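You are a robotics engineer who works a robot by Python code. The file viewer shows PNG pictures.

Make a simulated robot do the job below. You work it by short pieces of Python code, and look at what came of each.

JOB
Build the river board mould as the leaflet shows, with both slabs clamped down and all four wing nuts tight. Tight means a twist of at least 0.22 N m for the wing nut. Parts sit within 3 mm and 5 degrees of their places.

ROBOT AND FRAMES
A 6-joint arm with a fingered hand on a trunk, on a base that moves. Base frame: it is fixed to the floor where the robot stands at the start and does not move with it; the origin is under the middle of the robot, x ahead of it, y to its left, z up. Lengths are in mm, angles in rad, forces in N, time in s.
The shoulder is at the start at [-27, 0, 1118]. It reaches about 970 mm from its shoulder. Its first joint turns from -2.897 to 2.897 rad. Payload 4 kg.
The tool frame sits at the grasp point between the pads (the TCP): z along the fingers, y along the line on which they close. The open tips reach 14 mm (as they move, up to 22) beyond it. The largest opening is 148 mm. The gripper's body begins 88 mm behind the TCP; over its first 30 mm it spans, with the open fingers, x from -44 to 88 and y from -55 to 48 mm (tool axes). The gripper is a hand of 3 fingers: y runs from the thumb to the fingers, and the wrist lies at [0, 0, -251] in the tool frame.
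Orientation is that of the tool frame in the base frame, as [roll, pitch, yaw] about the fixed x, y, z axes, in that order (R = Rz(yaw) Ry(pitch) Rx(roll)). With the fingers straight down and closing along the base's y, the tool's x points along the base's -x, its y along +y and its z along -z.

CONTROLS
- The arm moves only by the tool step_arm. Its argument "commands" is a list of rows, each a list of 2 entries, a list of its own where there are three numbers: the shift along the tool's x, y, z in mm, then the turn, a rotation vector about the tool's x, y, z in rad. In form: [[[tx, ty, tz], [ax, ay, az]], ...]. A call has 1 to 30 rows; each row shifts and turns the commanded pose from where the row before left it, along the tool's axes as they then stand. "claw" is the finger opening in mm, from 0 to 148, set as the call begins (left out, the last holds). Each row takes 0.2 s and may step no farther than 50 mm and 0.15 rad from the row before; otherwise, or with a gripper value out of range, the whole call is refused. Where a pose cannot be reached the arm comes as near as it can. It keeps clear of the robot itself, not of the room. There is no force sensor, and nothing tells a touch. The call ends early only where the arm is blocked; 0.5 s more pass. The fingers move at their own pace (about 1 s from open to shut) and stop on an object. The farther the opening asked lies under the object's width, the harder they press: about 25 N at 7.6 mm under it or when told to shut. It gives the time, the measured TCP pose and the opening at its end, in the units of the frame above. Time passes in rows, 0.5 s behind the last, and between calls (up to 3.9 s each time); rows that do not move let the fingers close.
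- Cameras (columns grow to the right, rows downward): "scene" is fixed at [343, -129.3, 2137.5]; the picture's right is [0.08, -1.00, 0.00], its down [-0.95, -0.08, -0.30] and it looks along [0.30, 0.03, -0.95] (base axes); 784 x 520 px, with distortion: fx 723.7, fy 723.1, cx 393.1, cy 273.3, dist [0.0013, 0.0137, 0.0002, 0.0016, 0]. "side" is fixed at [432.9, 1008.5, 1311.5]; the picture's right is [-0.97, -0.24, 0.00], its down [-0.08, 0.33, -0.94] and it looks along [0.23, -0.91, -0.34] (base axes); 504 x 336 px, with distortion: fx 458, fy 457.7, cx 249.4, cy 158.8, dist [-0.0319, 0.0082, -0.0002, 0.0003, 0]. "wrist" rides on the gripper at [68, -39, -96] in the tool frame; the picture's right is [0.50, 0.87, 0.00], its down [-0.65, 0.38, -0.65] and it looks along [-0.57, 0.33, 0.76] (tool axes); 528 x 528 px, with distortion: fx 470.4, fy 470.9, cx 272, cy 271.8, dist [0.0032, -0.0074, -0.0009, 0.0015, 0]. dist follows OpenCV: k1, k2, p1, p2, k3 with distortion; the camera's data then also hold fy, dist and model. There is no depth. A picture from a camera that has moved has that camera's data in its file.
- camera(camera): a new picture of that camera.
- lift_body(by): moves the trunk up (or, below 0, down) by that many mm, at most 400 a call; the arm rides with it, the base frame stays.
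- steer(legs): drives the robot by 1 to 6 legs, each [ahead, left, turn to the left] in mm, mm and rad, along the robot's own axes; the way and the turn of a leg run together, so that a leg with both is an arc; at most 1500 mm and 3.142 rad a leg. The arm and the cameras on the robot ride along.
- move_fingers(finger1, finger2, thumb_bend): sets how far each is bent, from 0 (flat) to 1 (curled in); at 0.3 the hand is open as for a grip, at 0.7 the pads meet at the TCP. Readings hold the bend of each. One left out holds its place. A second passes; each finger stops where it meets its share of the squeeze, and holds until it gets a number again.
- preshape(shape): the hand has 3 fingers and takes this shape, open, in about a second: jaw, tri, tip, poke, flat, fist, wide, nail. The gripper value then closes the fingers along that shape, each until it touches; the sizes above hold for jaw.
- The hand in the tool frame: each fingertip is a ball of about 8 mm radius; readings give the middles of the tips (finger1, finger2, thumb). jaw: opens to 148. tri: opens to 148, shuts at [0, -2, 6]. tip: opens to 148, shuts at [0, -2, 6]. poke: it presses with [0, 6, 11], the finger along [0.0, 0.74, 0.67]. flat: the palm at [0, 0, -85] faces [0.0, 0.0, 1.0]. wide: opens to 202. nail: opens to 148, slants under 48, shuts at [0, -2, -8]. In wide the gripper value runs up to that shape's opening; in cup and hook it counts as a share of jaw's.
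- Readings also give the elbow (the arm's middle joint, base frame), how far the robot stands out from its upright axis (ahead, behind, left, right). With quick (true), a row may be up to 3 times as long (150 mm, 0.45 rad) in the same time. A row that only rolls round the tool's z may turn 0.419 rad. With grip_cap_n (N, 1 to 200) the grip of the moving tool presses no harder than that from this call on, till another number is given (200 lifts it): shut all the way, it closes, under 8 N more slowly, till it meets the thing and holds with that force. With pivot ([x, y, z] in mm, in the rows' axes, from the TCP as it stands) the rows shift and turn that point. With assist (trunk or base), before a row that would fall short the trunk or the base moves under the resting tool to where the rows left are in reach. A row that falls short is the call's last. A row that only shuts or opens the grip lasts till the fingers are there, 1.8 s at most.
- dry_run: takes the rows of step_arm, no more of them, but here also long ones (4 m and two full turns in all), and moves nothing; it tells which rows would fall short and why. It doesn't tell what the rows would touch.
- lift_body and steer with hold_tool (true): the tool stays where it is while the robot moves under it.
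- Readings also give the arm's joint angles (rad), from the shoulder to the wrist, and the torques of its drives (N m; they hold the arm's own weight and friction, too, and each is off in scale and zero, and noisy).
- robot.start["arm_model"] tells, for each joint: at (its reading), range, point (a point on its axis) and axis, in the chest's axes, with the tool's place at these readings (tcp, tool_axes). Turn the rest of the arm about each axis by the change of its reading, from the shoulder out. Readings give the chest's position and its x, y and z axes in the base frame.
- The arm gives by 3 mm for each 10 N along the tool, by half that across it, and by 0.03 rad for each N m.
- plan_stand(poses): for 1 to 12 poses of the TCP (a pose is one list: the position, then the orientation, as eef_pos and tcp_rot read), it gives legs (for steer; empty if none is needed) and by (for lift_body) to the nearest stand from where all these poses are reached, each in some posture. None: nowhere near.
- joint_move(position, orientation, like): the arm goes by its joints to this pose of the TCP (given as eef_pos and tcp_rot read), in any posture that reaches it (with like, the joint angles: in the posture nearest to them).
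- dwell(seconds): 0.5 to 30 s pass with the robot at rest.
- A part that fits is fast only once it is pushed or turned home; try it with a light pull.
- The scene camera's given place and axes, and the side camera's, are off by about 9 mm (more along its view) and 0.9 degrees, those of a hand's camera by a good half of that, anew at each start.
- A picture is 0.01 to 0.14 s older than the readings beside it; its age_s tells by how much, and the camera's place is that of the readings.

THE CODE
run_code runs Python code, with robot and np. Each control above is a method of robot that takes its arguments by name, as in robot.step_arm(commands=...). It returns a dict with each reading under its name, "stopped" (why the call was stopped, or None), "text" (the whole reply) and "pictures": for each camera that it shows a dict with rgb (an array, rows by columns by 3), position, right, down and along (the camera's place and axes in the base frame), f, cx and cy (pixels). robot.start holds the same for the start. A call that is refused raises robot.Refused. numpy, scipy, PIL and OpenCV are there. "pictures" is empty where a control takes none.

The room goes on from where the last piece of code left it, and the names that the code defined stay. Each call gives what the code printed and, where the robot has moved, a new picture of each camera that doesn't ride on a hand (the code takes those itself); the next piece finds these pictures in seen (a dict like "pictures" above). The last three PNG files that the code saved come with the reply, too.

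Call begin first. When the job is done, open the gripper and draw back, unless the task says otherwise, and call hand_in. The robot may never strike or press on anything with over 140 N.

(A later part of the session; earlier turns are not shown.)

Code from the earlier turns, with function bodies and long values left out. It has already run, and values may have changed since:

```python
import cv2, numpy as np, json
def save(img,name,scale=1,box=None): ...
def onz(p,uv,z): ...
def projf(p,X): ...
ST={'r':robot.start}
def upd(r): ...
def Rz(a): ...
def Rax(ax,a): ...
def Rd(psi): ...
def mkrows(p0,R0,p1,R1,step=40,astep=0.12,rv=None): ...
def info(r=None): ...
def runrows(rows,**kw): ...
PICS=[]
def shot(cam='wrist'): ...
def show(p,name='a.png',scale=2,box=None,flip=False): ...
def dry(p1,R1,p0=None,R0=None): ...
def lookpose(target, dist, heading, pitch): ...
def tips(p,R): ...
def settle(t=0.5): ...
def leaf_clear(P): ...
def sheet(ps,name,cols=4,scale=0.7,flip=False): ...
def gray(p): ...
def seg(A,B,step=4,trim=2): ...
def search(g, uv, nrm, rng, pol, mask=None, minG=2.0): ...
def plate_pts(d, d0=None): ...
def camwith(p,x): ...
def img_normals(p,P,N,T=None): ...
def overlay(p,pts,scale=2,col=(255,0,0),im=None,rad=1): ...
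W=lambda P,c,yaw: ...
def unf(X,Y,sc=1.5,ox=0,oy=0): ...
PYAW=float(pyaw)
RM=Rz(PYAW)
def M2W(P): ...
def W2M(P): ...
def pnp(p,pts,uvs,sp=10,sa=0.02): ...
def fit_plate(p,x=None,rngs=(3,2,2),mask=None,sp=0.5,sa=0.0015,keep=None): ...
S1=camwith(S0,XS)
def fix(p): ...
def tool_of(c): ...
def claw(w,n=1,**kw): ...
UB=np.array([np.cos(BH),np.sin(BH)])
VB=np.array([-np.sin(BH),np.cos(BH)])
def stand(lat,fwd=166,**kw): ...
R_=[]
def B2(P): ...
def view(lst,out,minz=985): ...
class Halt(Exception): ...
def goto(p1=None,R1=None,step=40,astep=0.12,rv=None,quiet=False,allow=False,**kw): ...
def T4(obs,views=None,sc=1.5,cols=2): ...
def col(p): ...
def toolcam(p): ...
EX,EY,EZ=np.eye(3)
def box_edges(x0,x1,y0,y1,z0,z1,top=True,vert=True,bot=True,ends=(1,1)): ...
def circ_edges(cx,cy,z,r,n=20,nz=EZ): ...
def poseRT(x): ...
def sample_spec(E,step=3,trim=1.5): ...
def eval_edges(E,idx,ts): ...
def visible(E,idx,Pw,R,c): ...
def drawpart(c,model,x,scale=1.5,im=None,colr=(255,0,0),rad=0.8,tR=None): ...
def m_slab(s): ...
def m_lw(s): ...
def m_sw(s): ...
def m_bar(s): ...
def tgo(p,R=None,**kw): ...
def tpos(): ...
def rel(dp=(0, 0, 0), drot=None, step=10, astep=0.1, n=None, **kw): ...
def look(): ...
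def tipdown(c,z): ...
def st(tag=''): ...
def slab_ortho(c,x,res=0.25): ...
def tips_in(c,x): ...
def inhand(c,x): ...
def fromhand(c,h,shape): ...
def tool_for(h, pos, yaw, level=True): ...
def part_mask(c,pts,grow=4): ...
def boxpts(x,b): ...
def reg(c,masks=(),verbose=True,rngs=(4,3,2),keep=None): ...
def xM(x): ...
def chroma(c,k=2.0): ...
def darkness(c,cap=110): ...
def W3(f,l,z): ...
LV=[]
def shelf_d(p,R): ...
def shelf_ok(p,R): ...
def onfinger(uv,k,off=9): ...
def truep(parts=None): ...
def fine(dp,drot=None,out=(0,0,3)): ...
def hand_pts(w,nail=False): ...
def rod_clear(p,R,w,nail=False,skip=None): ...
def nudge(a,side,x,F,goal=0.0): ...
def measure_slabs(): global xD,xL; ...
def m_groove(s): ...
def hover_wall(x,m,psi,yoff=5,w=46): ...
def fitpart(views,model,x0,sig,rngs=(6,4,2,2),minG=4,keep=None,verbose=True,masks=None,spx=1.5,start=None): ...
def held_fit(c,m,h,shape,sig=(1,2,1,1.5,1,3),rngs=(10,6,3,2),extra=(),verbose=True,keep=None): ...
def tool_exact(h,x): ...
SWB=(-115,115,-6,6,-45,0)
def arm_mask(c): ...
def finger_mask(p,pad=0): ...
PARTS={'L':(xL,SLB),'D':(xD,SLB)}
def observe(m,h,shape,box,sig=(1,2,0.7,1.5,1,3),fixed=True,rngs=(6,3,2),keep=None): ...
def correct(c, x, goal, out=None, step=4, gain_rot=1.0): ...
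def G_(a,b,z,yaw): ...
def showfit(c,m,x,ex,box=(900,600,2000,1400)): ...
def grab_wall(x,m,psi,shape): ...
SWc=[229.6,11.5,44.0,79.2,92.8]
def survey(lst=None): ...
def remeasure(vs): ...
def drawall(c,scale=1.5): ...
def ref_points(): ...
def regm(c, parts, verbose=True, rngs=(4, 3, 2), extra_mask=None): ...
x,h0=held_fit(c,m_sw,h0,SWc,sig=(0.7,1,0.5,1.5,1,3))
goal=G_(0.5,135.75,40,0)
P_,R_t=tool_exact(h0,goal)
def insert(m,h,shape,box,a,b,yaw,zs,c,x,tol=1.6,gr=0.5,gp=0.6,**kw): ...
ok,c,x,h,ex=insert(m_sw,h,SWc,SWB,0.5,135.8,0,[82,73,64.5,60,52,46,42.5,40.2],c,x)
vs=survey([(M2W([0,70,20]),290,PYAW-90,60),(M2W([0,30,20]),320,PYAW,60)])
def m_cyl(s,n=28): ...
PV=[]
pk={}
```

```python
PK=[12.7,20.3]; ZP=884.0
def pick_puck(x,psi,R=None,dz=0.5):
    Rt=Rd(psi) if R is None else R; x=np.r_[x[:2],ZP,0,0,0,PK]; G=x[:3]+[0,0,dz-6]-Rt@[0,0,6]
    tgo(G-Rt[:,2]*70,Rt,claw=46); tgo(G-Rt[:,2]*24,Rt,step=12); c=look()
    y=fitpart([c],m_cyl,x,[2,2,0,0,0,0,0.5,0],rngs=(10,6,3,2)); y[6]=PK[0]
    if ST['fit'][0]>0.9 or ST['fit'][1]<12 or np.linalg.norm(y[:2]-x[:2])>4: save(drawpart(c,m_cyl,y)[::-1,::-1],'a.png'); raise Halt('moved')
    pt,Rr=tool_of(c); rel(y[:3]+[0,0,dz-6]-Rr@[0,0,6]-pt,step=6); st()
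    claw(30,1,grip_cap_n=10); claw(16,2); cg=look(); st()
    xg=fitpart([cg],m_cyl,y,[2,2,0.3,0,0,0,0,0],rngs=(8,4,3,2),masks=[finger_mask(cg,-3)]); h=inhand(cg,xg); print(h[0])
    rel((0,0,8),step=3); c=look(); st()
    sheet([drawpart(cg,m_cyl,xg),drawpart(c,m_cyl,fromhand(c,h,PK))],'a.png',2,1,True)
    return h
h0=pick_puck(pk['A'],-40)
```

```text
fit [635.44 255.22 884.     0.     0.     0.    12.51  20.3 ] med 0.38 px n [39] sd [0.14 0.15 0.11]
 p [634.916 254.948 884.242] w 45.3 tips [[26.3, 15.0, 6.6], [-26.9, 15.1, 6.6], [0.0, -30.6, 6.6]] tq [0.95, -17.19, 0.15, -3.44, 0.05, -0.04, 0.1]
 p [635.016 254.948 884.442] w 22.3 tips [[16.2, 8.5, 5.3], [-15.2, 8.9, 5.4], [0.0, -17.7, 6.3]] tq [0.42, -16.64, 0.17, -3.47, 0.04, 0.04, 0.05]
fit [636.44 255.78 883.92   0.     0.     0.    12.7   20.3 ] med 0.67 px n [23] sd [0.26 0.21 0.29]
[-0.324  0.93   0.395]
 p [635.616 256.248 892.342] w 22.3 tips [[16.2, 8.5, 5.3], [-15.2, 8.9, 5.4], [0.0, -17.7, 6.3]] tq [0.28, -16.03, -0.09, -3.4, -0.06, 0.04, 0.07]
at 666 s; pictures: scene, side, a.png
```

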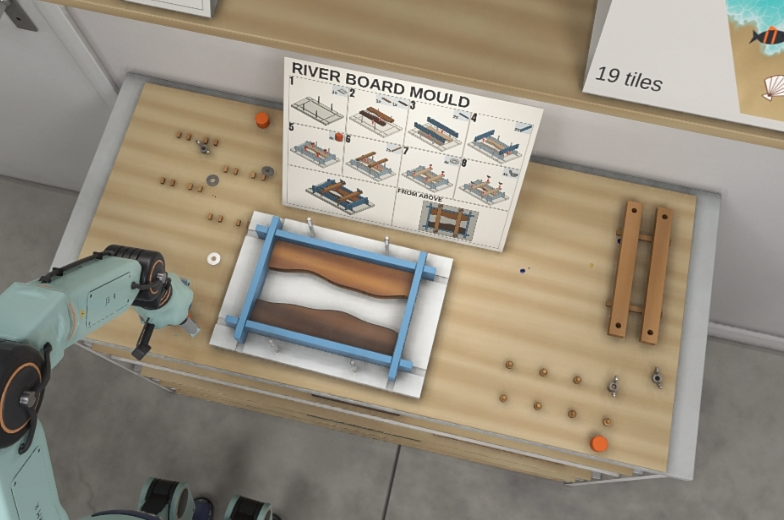

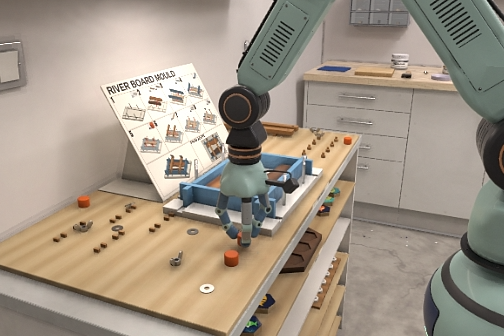

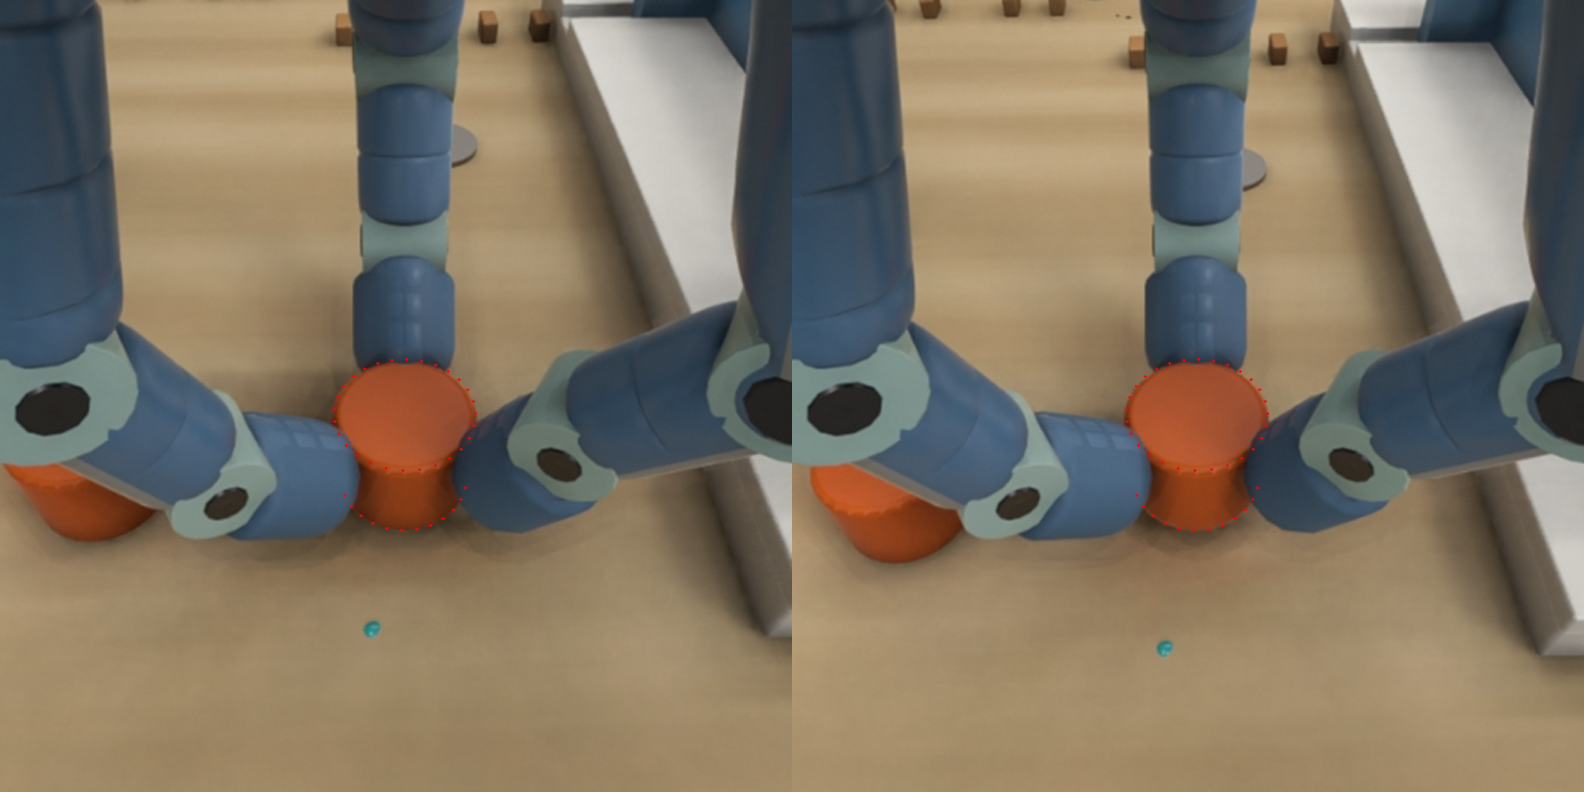

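```python
PKB=(-13,13,-13,13,-21,0); ZPM=40.6
def place_puck(h,a,b,psi,name):
    Rt=Rd(psi); P_=M2W([a,b,ZPM])-Rt@h[0]
    z=max(tpos()[2],995); tgo(np.r_[tpos()[:2],z],step=20); tgo(np.r_[P_[:2],z],Rt,step=30); tgo(P_+[0,0,20],Rt,step=15)
    for dz in (12,3):
        c=look(); c=regm(c,[(fromhand(c,h,PK),PKB)]); x=fromhand(c,h,PK); xm=xM(x); print(xm[:3])
        rel(RM@(np.array([a,b,ZPM+dz])-xm[:3]),step=5)
    c=look(); c=regm(c,[(fromhand(c,h,PK),PKB)]); xm=xM(fromhand(c,h,PK)); print(xm[:3],ST['r']['joint torques'])
    rel(RM@(np.array([a,b,ZPM-0.3])-xm[:3]),step=2); settle(); st()
    claw(32,2); st(); rel((0,0,20),step=4); rel((0,0,25),step=10); claw(60); c=look(); x0=np.r_[M2W([a,b,ZPM]),0,0,0,PK]
    c=regm(c,[(x0,PKB)]); x=fitpart([c],m_cyl,x0,[3,3,0.3,0,0,0,0,0],rngs=(10,6,3,2)); print(name,xM(x)[:3]); PARTS[name]=(x,PKB)
    save(drawpart(c,m_cyl,x,2,drawall(c,2))[::-1,::-1],'b.png'); tgo(np.r_[tpos()[:2],1000],step=20)
place_puck(h0,-55.5,70,-40.1,'PFL')
```

```text
reg [1.22 0.38 0.03] med 0.19 162
[-53.967  70.349  59.574]
reg [-0.19  0.47 -0.23] med 0.16 147
[-54.848  69.993  52.847]
reg [ 0.96 -0.58 -0.39] med 0.19 130
[-56.168  70.731  44.083] [1.48, -18.46, -0.03, -4.45, -0.04, 0.07, 0.1]
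 p [644.816  69.748 920.442] w 22.8 tips [[16.2, 8.5, 5.3], [-15.2, 8.9, 5.4], [0.0, -17.7, 6.3]] tq [1.17, -18.68, 0.07, -4.51, -0.04, 0.06, 0.09]
 p [644.816  69.748 920.542] w 30.5 tips [[19.6, 11.5, 5.9], [-20.2, 11.8, 5.8], [-0.4, -23.3, 5.8]] tq [1.14, -18.4, 0.53, -4.45, 0.05, 0.1, 0.11]
reg [ 0.57  0.51 -0.03] med 0.20 263
fit [644.77  70.43 920.03   0.     0.     0.    12.7   20.3 ] med 0.28 px n [37] sd [0.2  0.16 0.29]
PFL [-57.079  69.167  40.607]
at 680 s; pictures: scene, side, b.png
```

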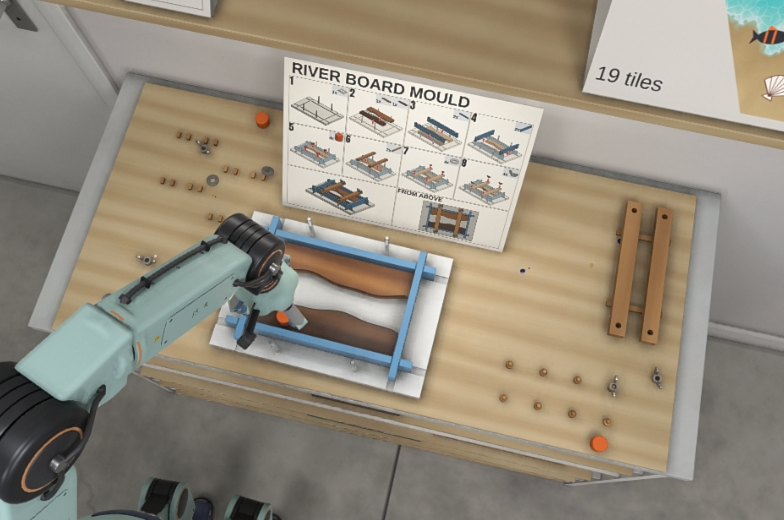

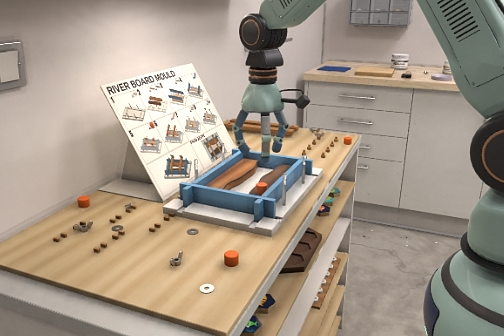

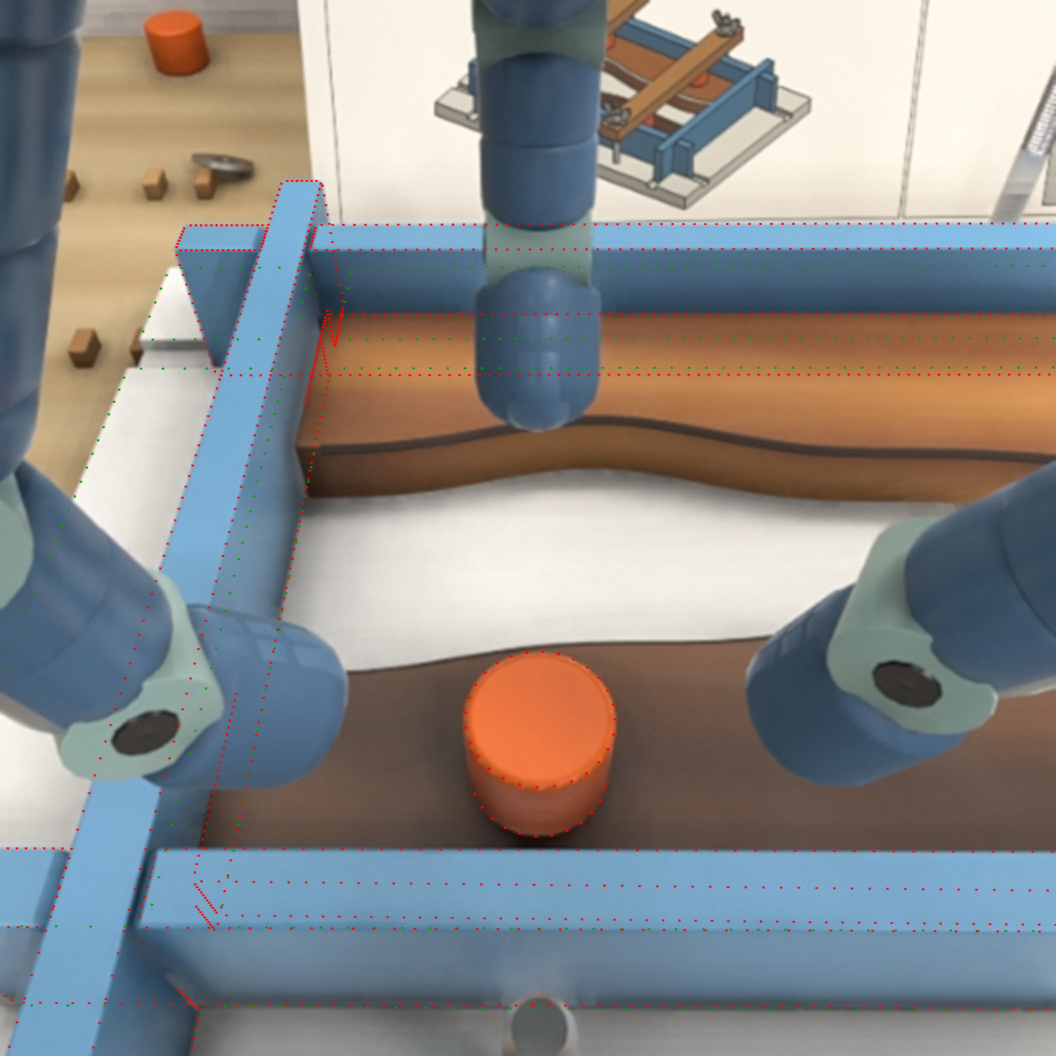

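```python
def place_puck(h,a,b,psi,name,approach=True):
    Rt=Rd(psi); h=(np.r_[h[0][:2]*0.4,h[0][2]],h[1]); P_=M2W([a,b,ZPM])-Rt@h[0]
    if approach:
        z=max(tpos()[2],995); tgo(np.r_[tpos()[:2],z],step=20); tgo(np.r_[P_[:2],z],Rt,step=30); tgo(P_+[0,0,20],Rt,step=15)
    def meas():
        c=look(); c=regm(c,[(fromhand(c,h,PK),PKB)],verbose=False); xm=xM(fromhand(c,h,PK))[:3]; print(xm); return xm
    if approach:
        xm=meas(); rel(RM@(np.array([a,b,ZPM+8])-xm),step=5)
    for i in range(5):
        xm=meas(); e=np.array([a,b,ZPM+2])-xm
        if np.linalg.norm(e[:2])<0.5 and e[2]>-1.5: break
        fine(RM@(e*[.8,.8,1]),out=RM@[-np.sign(a)*2.5,2.5,1])
    rel((0,0,ZPM-0.3-xm[2]),step=2); meas()
    claw(32,2); rel((0,0,20),step=4); rel((0,0,25),step=10); claw(60); c=look(); x0=np.r_[M2W([a,b,ZPM]),0,0,0,PK]
    PARTS.pop(name,None); c=regm(c,[(x0,PKB)]); x=fitpart([c],m_cyl,x0,[3,3,0.3,0,0,0,0,0],rngs=(10,6,3,2)); print(name,xM(x)[:3]); PARTS[name]=(x,PKB)
    save(drawpart(c,m_cyl,x,2,drawall(c,2))[::-1,::-1],'b.png'); tgo(np.r_[tpos()[:2],1000],step=20)
tgo(np.r_[pk['B'][:2],1000],Rd(-100))
h0=pick_puck(pk['B'],-100.1)
place_puck(h0,55.5,70,-100.1,'PBL')
```

```text
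fit [645.5  315.46 884.     0.     0.     0.    12.44  20.3 ] med 0.53 px n [37] sd [0.17 0.16 0.12]
 p [646.216 314.048 882.742] w 45.9 tips [[25.9, 15.6, 5.7], [-25.6, 14.4, 6.0], [0.2, -31.6, 6.7]] tq [0.41, -17.25, 0.57, -3.18, 0.13, -0.01, 0.03]
 p [646.116 314.048 882.942] w 29.0 tips [[14.6, 8.5, 3.7], [-15.9, 8.0, 3.8], [-0.1, -19.2, 4.2]] tq [0.31, -16.98, 0.27, -3.76, 0.09, 0.03, 0.1]
fit [645.43 313.95 884.     0.     0.     0.    12.7   20.3 ] med 0.30 px n [16] sd [0.21 0.28 0.3 ]
[-0.267 -0.37  -0.274]
 p [646.716 314.048 891.442] w 29.0 tips [[14.6, 8.5, 3.7], [-15.9, 8.0, 3.8], [-0.1, -19.2, 4.2]] tq [0.15, -16.9, 0.29, -3.73, 0.09, 0.06, 0.03]
OFF by [-3.796 -0.707  2.142] [ 0.03  -0.156 -0.431] | []
[57.1   69.668 58.24 ]
[55.82  69.281 48.42 ]
[55.316 71.685 42.671]
[55.848 69.965 42.316]
[55.51 70.59 41.78]
reg [0.82 0.15 0.11] med 0.10 222
fit [755.46  51.74 919.96   0.     0.     0.    12.7   20.3 ] med 0.33 px n [38] sd [0.16 0.2  0.29]
PBL [55.169 70.209 40.544]
at 706 s; pictures: scene, side, a.png, b.png
```

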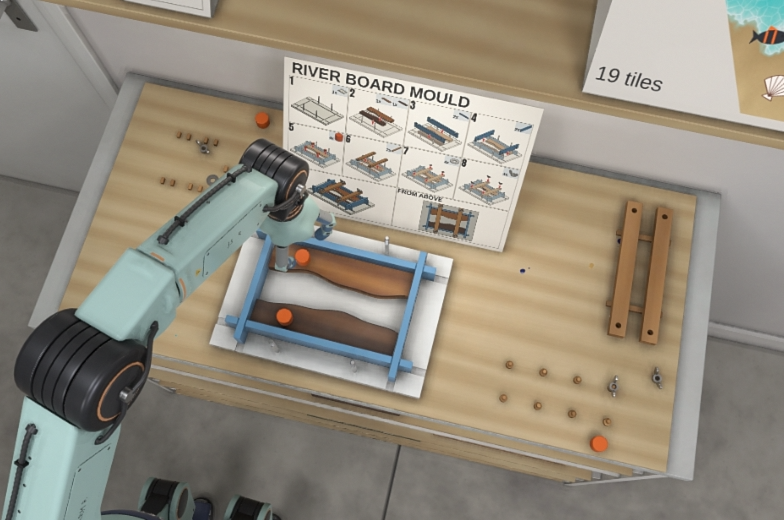

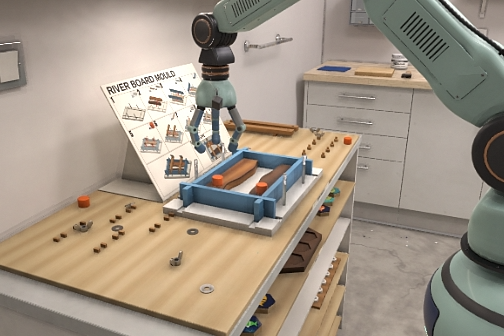

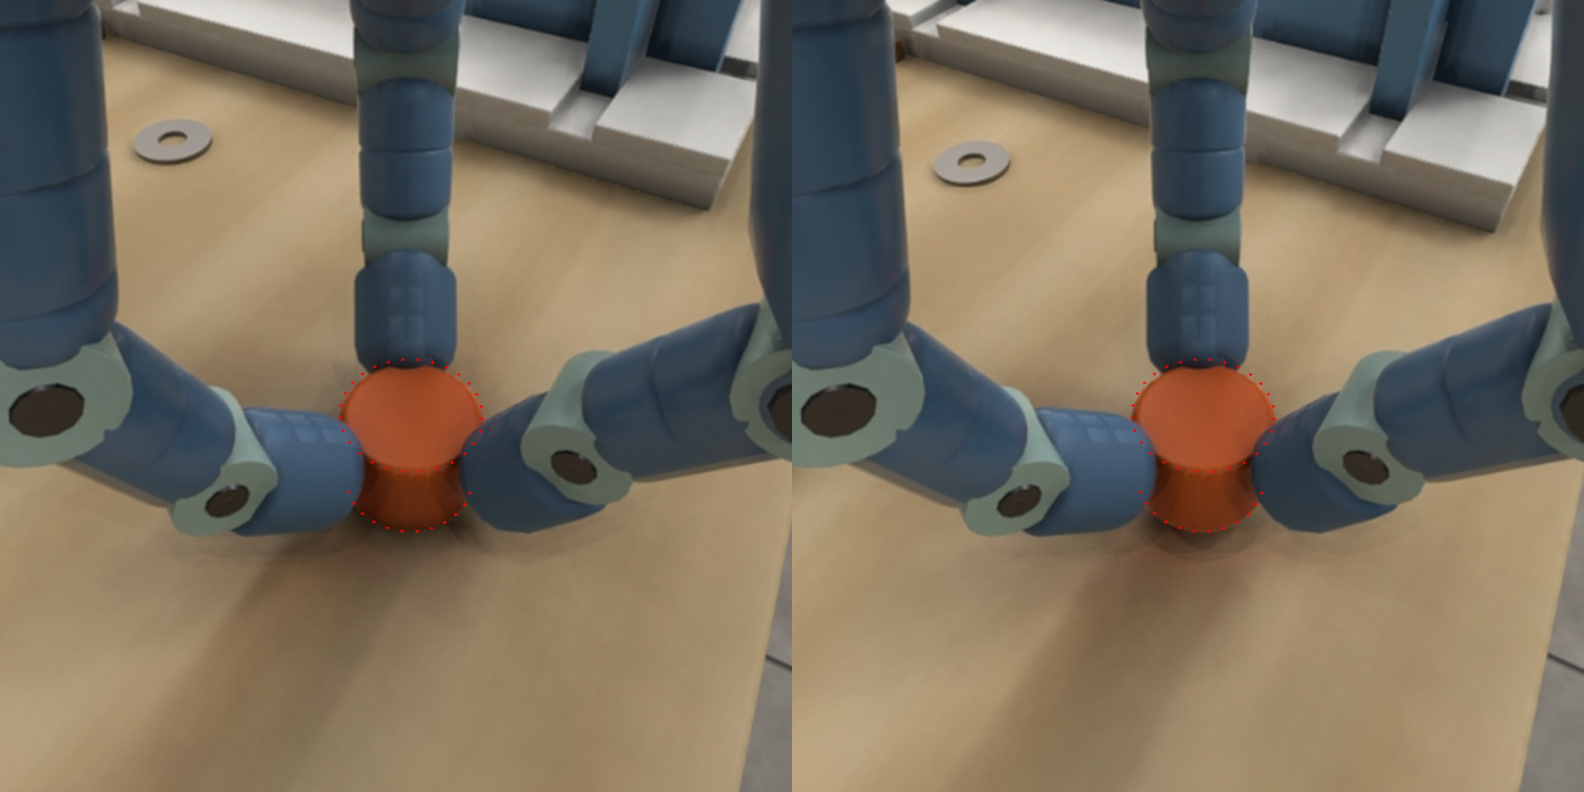

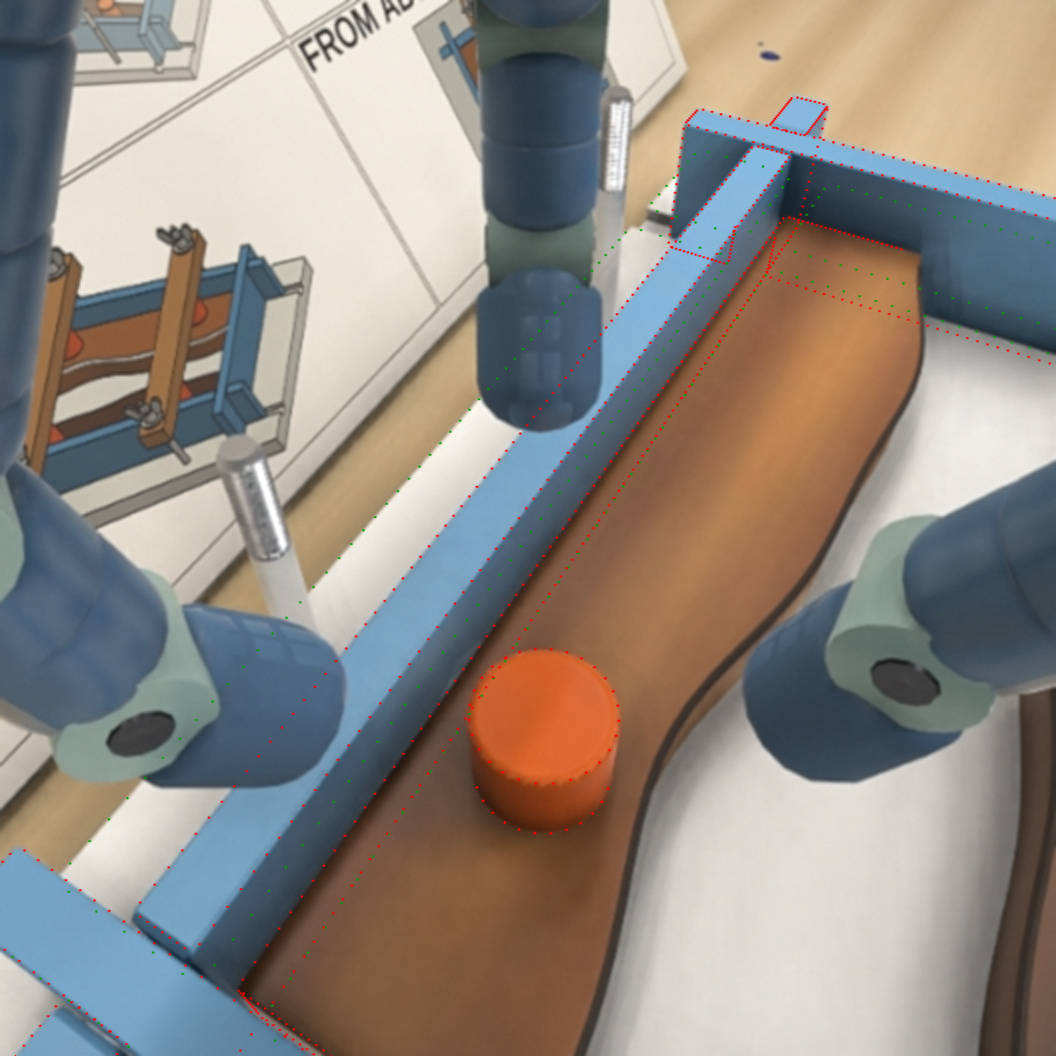

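```python
tgo(W3(760,380,1000),Rd(-38))
print(ST['r']['chest position'],ST['r']['chest axes'])
r=upd(robot.lift_body(by=-80)); print(r['text'])
def orthoB(c,z,f0,f1,l0,l1,res=0.3,grid=20):
    F,L=np.meshgrid(np.arange(f1,f0,-res),np.arange(l1,l0,-res),indexing='ij')
    P=np.c_[F.reshape(-1,1)*UB+L.reshape(-1,1)*VB,np.full(F.size,z)]
    uv=projf(c,P).reshape(*F.shape,2).astype(np.float32); im=cv2.remap(c['rgb'],uv[...,0],uv[...,1],cv2.INTER_CUBIC)
    for f in np.arange(np.ceil(f0/grid)*grid,f1,grid):
        cv2.putText(im,str(int(f)),(2,int((f1-f)/res)+4),0,0.4,(0,0,0),1)
        for l in np.arange(np.ceil(l0/grid)*grid,l1,grid): cv2.drawMarker(im,(int((l1-l)/res),int((f1-f)/res)),(0,120,0),0,5)
    for l in np.arange(np.ceil(l0/grid)*grid,l1,grid): cv2.putText(im,str(int(l)),(int((l1-l)/res)-12,12),0,0.4,(0,0,0),1)
    return im
claw(148); c=look()
save(orthoB(c,866,780,1070,200,520),'a.png')
```

```text
[176.4, 304.2, 1121.8] [[0.9809, -0.1353, -0.1395], [0.1367, 0.9906, 0.0002], [0.1382, -0.0192, 0.9902]]
time_s: 710.4
eef_pos: [804.5, 272.6, 922.4]
tcp_rot: [3.139, -0.012, 2.477]
width: 59.9
shape: jaw
bend: [0.54, 0.54, 0.54]
fingertips: [[32.9, 19.1, 3.9], [-32.0, 18.2, 6.2], [0.6, -38.4, 6.0]]
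joint angles: [-0.089, 0.567, 0.0, 1.258, -0.009, 1.14, -0.951]
joint torques: [0.02, -22.3, 0.24, -5.52, 0.12, 0.0, 0.06]
elbow: [476.7, 285.4, 1285.1]
trunk travel left (down, up): [-188.0, 129.0]
robot x, y, heading: [234.9, 297.4, -0.142]
stands out: [644.0, 311.0, 351.0, 260.0]
chest position: [165.0, 306.4, 1042.4]
chest axes: [[0.9738, -0.1343, -0.1833], [0.1366, 0.9906, 0.0], [0.1816, -0.025, 0.9831]]
at 712 s; pictures: scene, side, a.png
```

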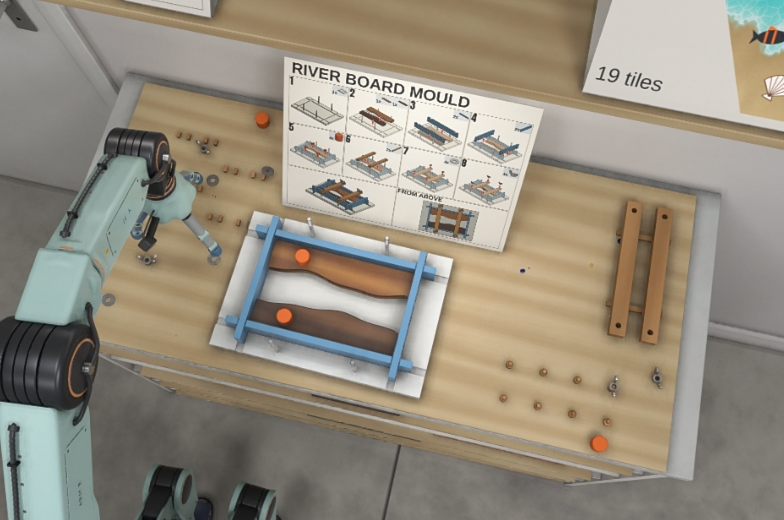

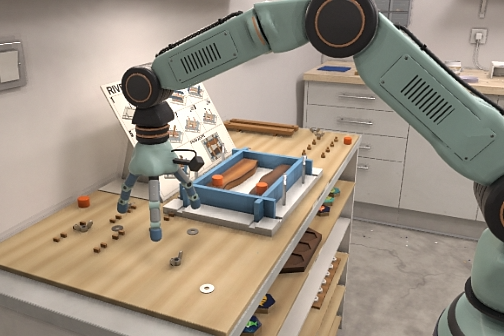

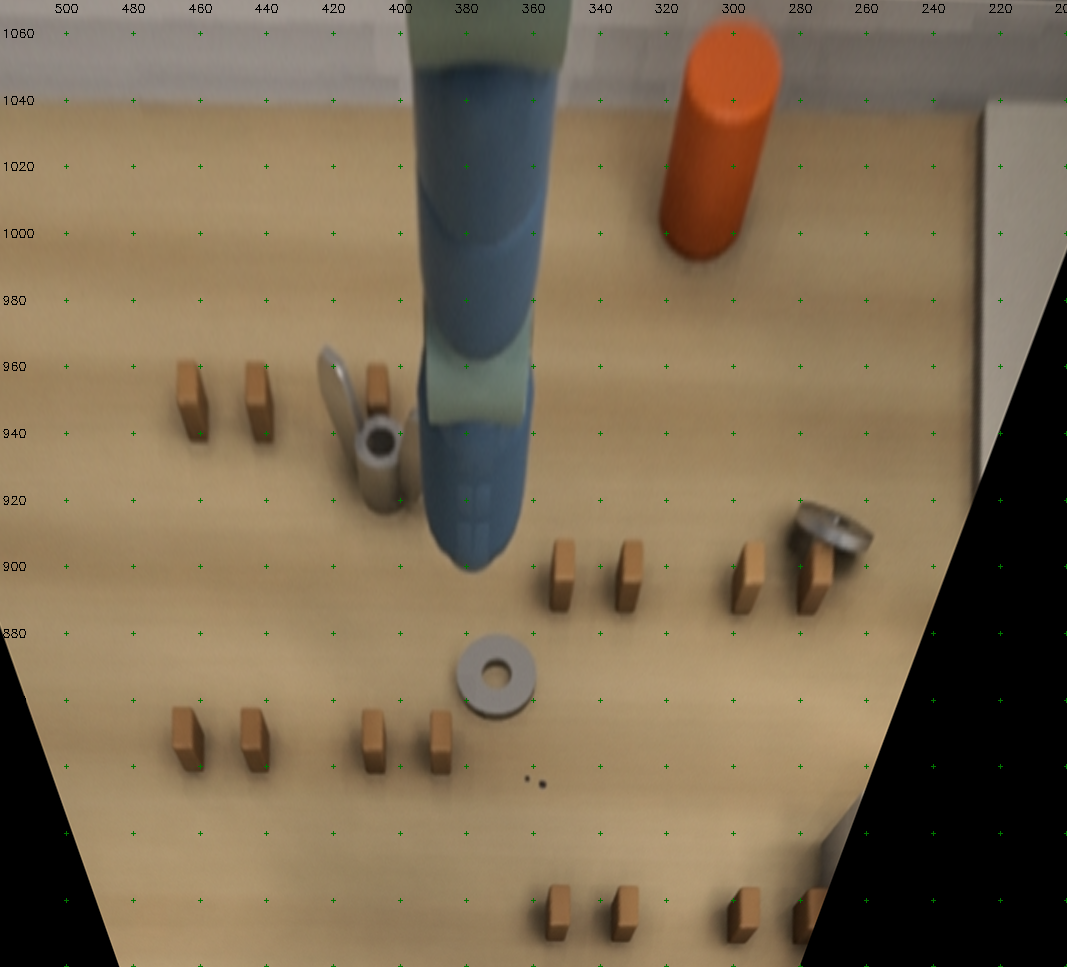

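```python
claw(60); r=upd(robot.lift_body(by=80)); print(r['chest position'],r['eef_pos'])
tgo(W3(760,380,970),Rd(-98)); r=upd(robot.lift_body(by=35)); print(r['chest position'],r['eef_pos'])
stand(330,222)
upd(robot.preshape(shape='nail')); claw(34,2); st()
for b in(0.58,0.62,0.66):
    r=upd(robot.move_fingers(finger1=b,finger2=b)); print(b,r['bend'],r['fingertips'])
r=upd(robot.move_fingers(finger1=0.57,finger2=0.57)); print(r['bend'],r['fingertips'])
for th in(16,18,20,22,24):
    Rt=Rz(-8)@Rax([0,1,0],-th)@Rd(-90); print(th,dry(np.r_[pk['C'][:2],879],Rt).split('\n')[0][:110],(np.array(r['fingertips'])@Rt.T)[:,2])
```

```text
[174.9, 305.8, 1121.1] [802.7, 272.4, 1001.6]
[187.0, 304.0, 1157.9] [803.3, 272.1, 1004.4]
stand: fwd 219 lat 330 head -0.140
 p [ 837.716  270.348 1004.742] w 35.2 tips [[22.2, 12.0, -8.6], [-20.7, 11.5, -9.6], [-0.5, -25.0, -9.2]] tq [0.4, -21.66, 0.42, -5.94, 0.07, 0.05, 0.05]
0.58 [0.67, 0.67, 0.54] [[18.0, 10.1, -4.1], [-17.8, 10.5, -4.0], [0.3, -25.5, -8.2]]
0.62 [0.66, 0.66, 0.53] [[14.9, 9.2, 2.2], [-16.5, 9.3, 2.4], [0.3, -25.5, -8.2]]
0.66 [0.66, 0.66, 0.5] [[12.8, 8.1, 5.8], [-13.1, 7.2, 6.0], [0.3, -25.5, -8.2]]
[0.61, 0.61, 0.5] [[21.9, 12.9, 5.0], [-21.9, 12.9, 5.1], [0.3, -25.5, -8.2]]
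16 would fall short: row 2 (row 2: the arm is stretched; short by 15.0 mm and 0.017 rad; no clear posture reaches [-1.251 -1.347  0.854]
18 every row is in reach [-0.769 -0.864 -0.081]
20 every row is in reach [-0.286 -0.38  -1.016]
22 every row is in reach [ 0.197  0.104 -1.95 ]
24 every row is in reach [ 0.679  0.588 -2.881]
at 729 s; pictures: scene, side
```

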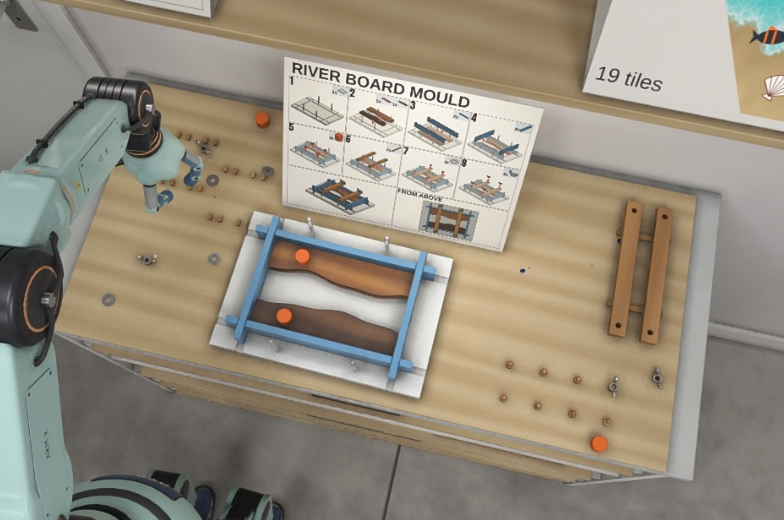

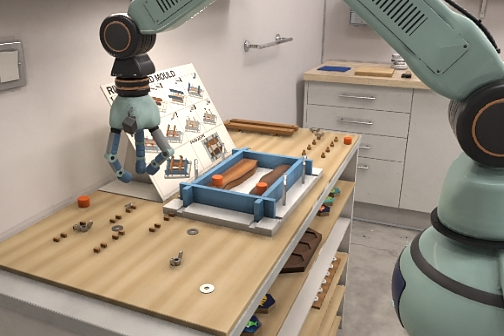

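```python
Rt=Rz(-8)@Rax([0,1,0],-22)@Rd(-90); xC=np.r_[pk['C'][:2],ZP,0,0,0,PK]
G=np.r_[xC[:2]+UB*3.5,877]
print(dry(G+[0,0,28],Rt).split('\n')[0])
tgo(W3(900,335,960),Rt); tgo(G+np.r_[-30*UB,55],Rt,step=15); c1=look(); tgo(G+[0,0,26],Rt,step=8); c=look(); info()
y=fitpart([c1,c],m_cyl,xC,[2,2,0,0,0,0,0.5,0],rngs=(10,6,3,2)); print(B2(y[:3]),tips_in(c,np.r_[y[:3],-8,0,0]))
sheet([drawpart(q,m_cyl,y) for q in(c1,c)],'a.png',2,1,True)
```

```text
every row is in reach
t 734.9 p [1044.8  167.6  903. ] psi -97.9 z [ 0.372 -0.055 -0.927] w 37.0 q [0.026, 1.232, 0.0, 0.562, 0.014, 0.867, -0.031] base [262.9, 296.5, -0.14] trunk [-302.0, 15.0]
fit [1039.57  168.66  884.      0.      0.      0.     12.5    20.3 ] med 0.56 px n [38, 23] sd [0.17 0.15 0.11]
[1006.298  310.671  884.   ] [[ 23.22   28.448  17.692]
 [ 23.89  -28.847  19.71 ]
 [-20.564  -0.377  15.899]]
at 735 s; pictures: scene, side, a.png
```

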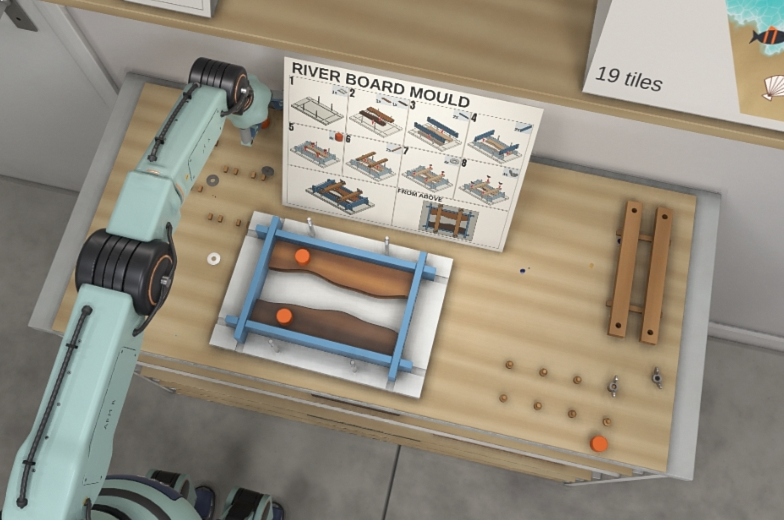

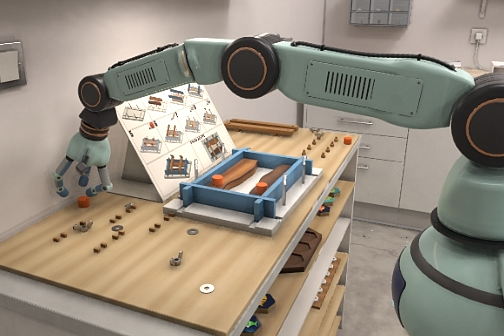

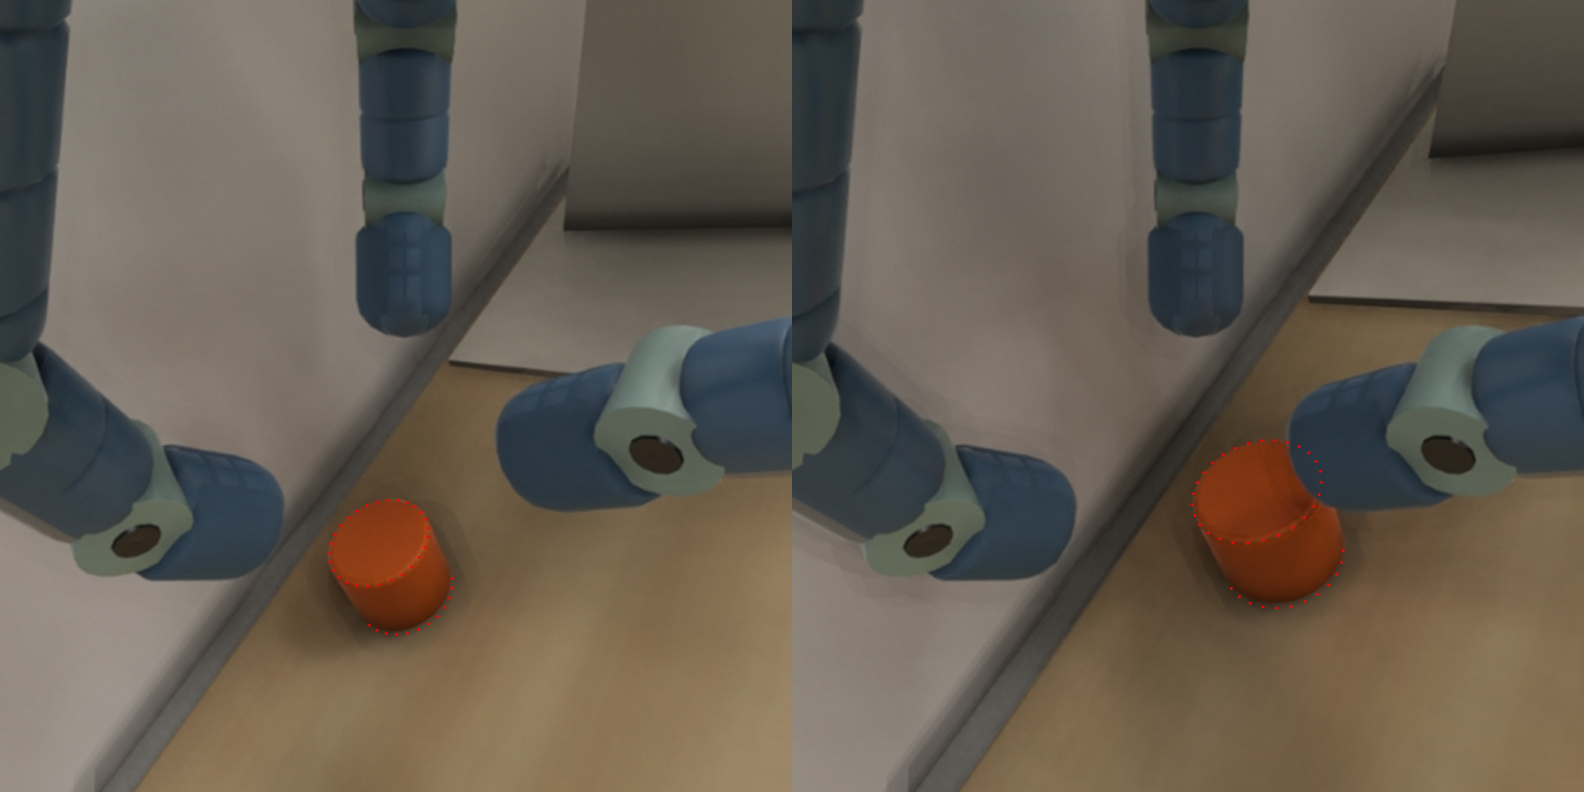

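```python
rel(np.r_[-3.5*UB,-6],step=4); rel((0,0,-18.5),step=4); c=look(); st(); print(tips_in(c,np.r_[y[:3],-8,0,0]))
y2=fitpart([c],m_cyl,y,[2,2,0,0,0,0,0,0],rngs=(8,4,2),masks=[finger_mask(c,-3)])
r=upd(robot.move_fingers(finger1=0.66,finger2=0.66)); c2=look(); st(); print(tips_in(c2,np.r_[y[:3],-8,0,0]))
sheet([drawpart(q,m_cyl,y) for q in(c,c2)],'a.png',2,1,True)
```

```text
p [1041.816  166.848  877.942] w 37.0 tips [[29.1, 15.8, 6.5], [-28.2, 17.1, 5.0], [0.3, -25.5, -8.2]] tq [0.41, -27.9, 0.27, -6.64, 0.08, -0.38, 0.08]
[[ 19.756  27.929  -6.536]
 [ 20.423 -29.366  -4.527]
 [-24.03   -0.894  -8.333]]
fit [1039.62  168.53  884.      0.      0.      0.     12.5    20.3 ] med 0.30 px n [28] sd [0.17 0.16]
 p [1041.816  166.848  877.942] w 23.6 tips [[14.4, 8.5, 6.1], [-14.3, 8.1, 5.9], [0.3, -25.5, -8.2]] tq [0.57, -28.46, 0.26, -6.51, 0.06, -0.33, 0.15]
[[ 12.844  13.223  -8.912]
 [ 12.41  -15.477  -8.813]
 [-24.031  -0.891  -8.376]]
at 739 s; pictures: scene, side, a.png
```

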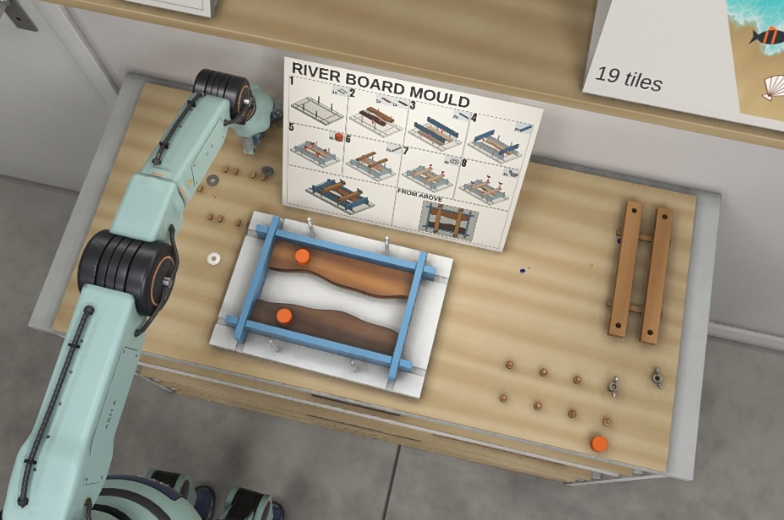

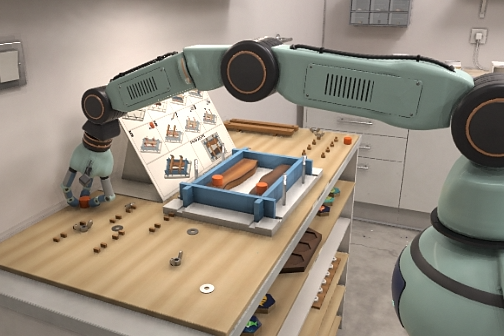

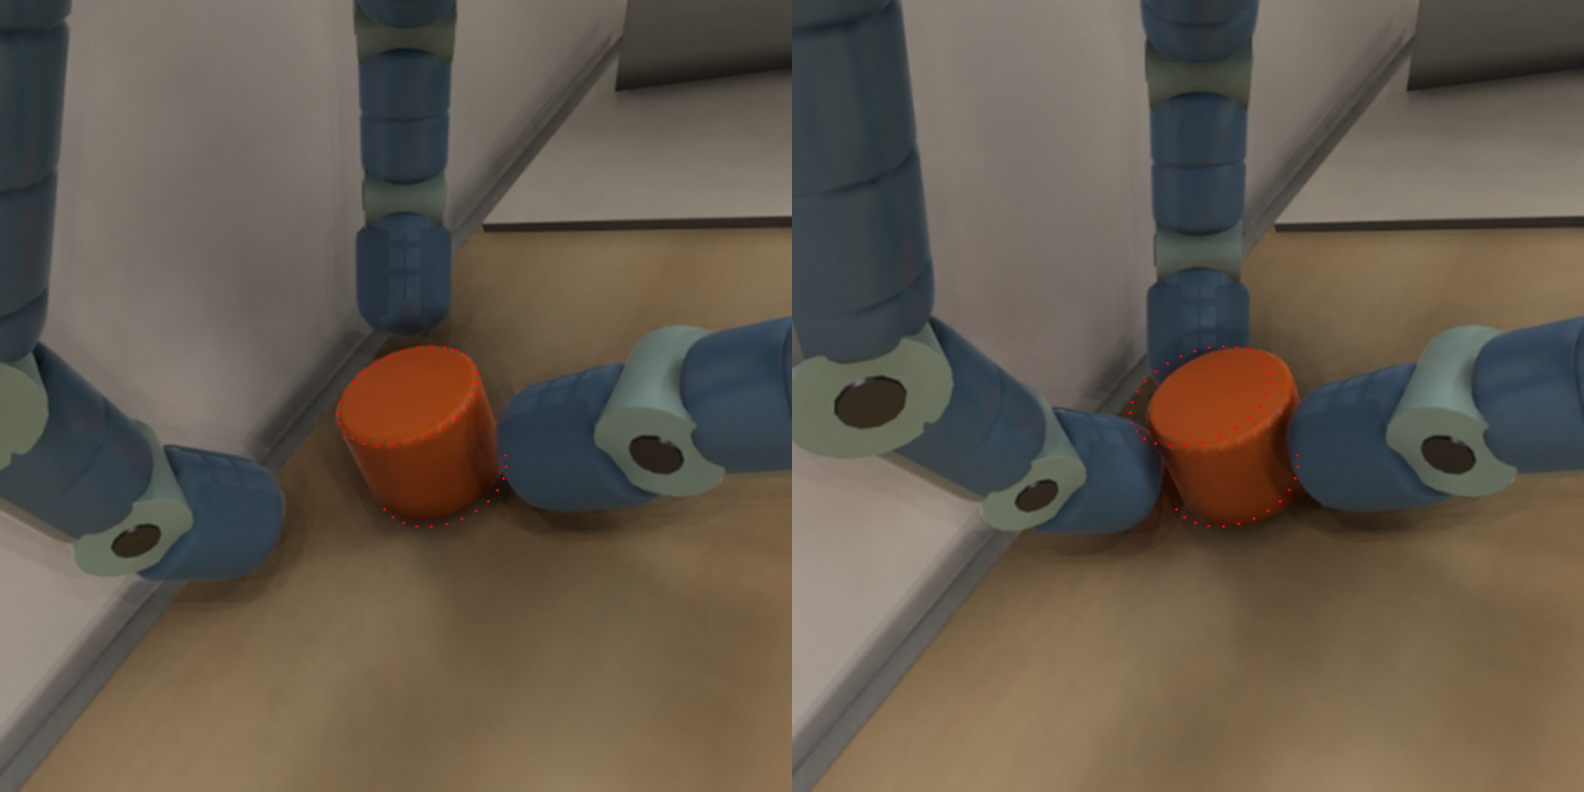

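```python
r=upd(robot.move_fingers(finger1=0.69,finger2=0.69)); c=look(); st()
y2=fitpart([c],m_cyl,np.r_[y[:2]-UB*3.5,y[2:]],[3,3,0,0,0,0,0,0],rngs=(10,6,3,2),masks=[finger_mask(c,-3)]); h=inhand(c,y2)
rel(np.r_[-4*UB,6],step=3); c2=look(); st()
sheet([drawpart(c,m_cyl,y2),drawpart(c2,m_cyl,fromhand(c2,h,PK))],'a.png',2,1,True)
```

```text
p [1041.316  167.648  877.742] w 21.6 tips [[9.7, 5.9, 6.7], [-10.8, 6.0, 6.8], [-0.4, -25.9, -7.9]] tq [0.59, -27.63, 0.24, -6.06, 0.04, -0.38, 0.05]
fit [1032.03  169.8   884.      0.      0.      0.     12.5    20.3 ] med 0.44 px n [17] sd [0.22 0.21]
 p [1038.216  168.848  882.742] w 21.4 tips [[9.7, 5.9, 6.7], [-10.8, 6.0, 6.8], [0.1, -26.0, -7.7]] tq [0.54, -27.72, 0.5, -6.55, 0.1, -0.3, 0.1]
at 743 s; pictures: scene, side, a.png
```

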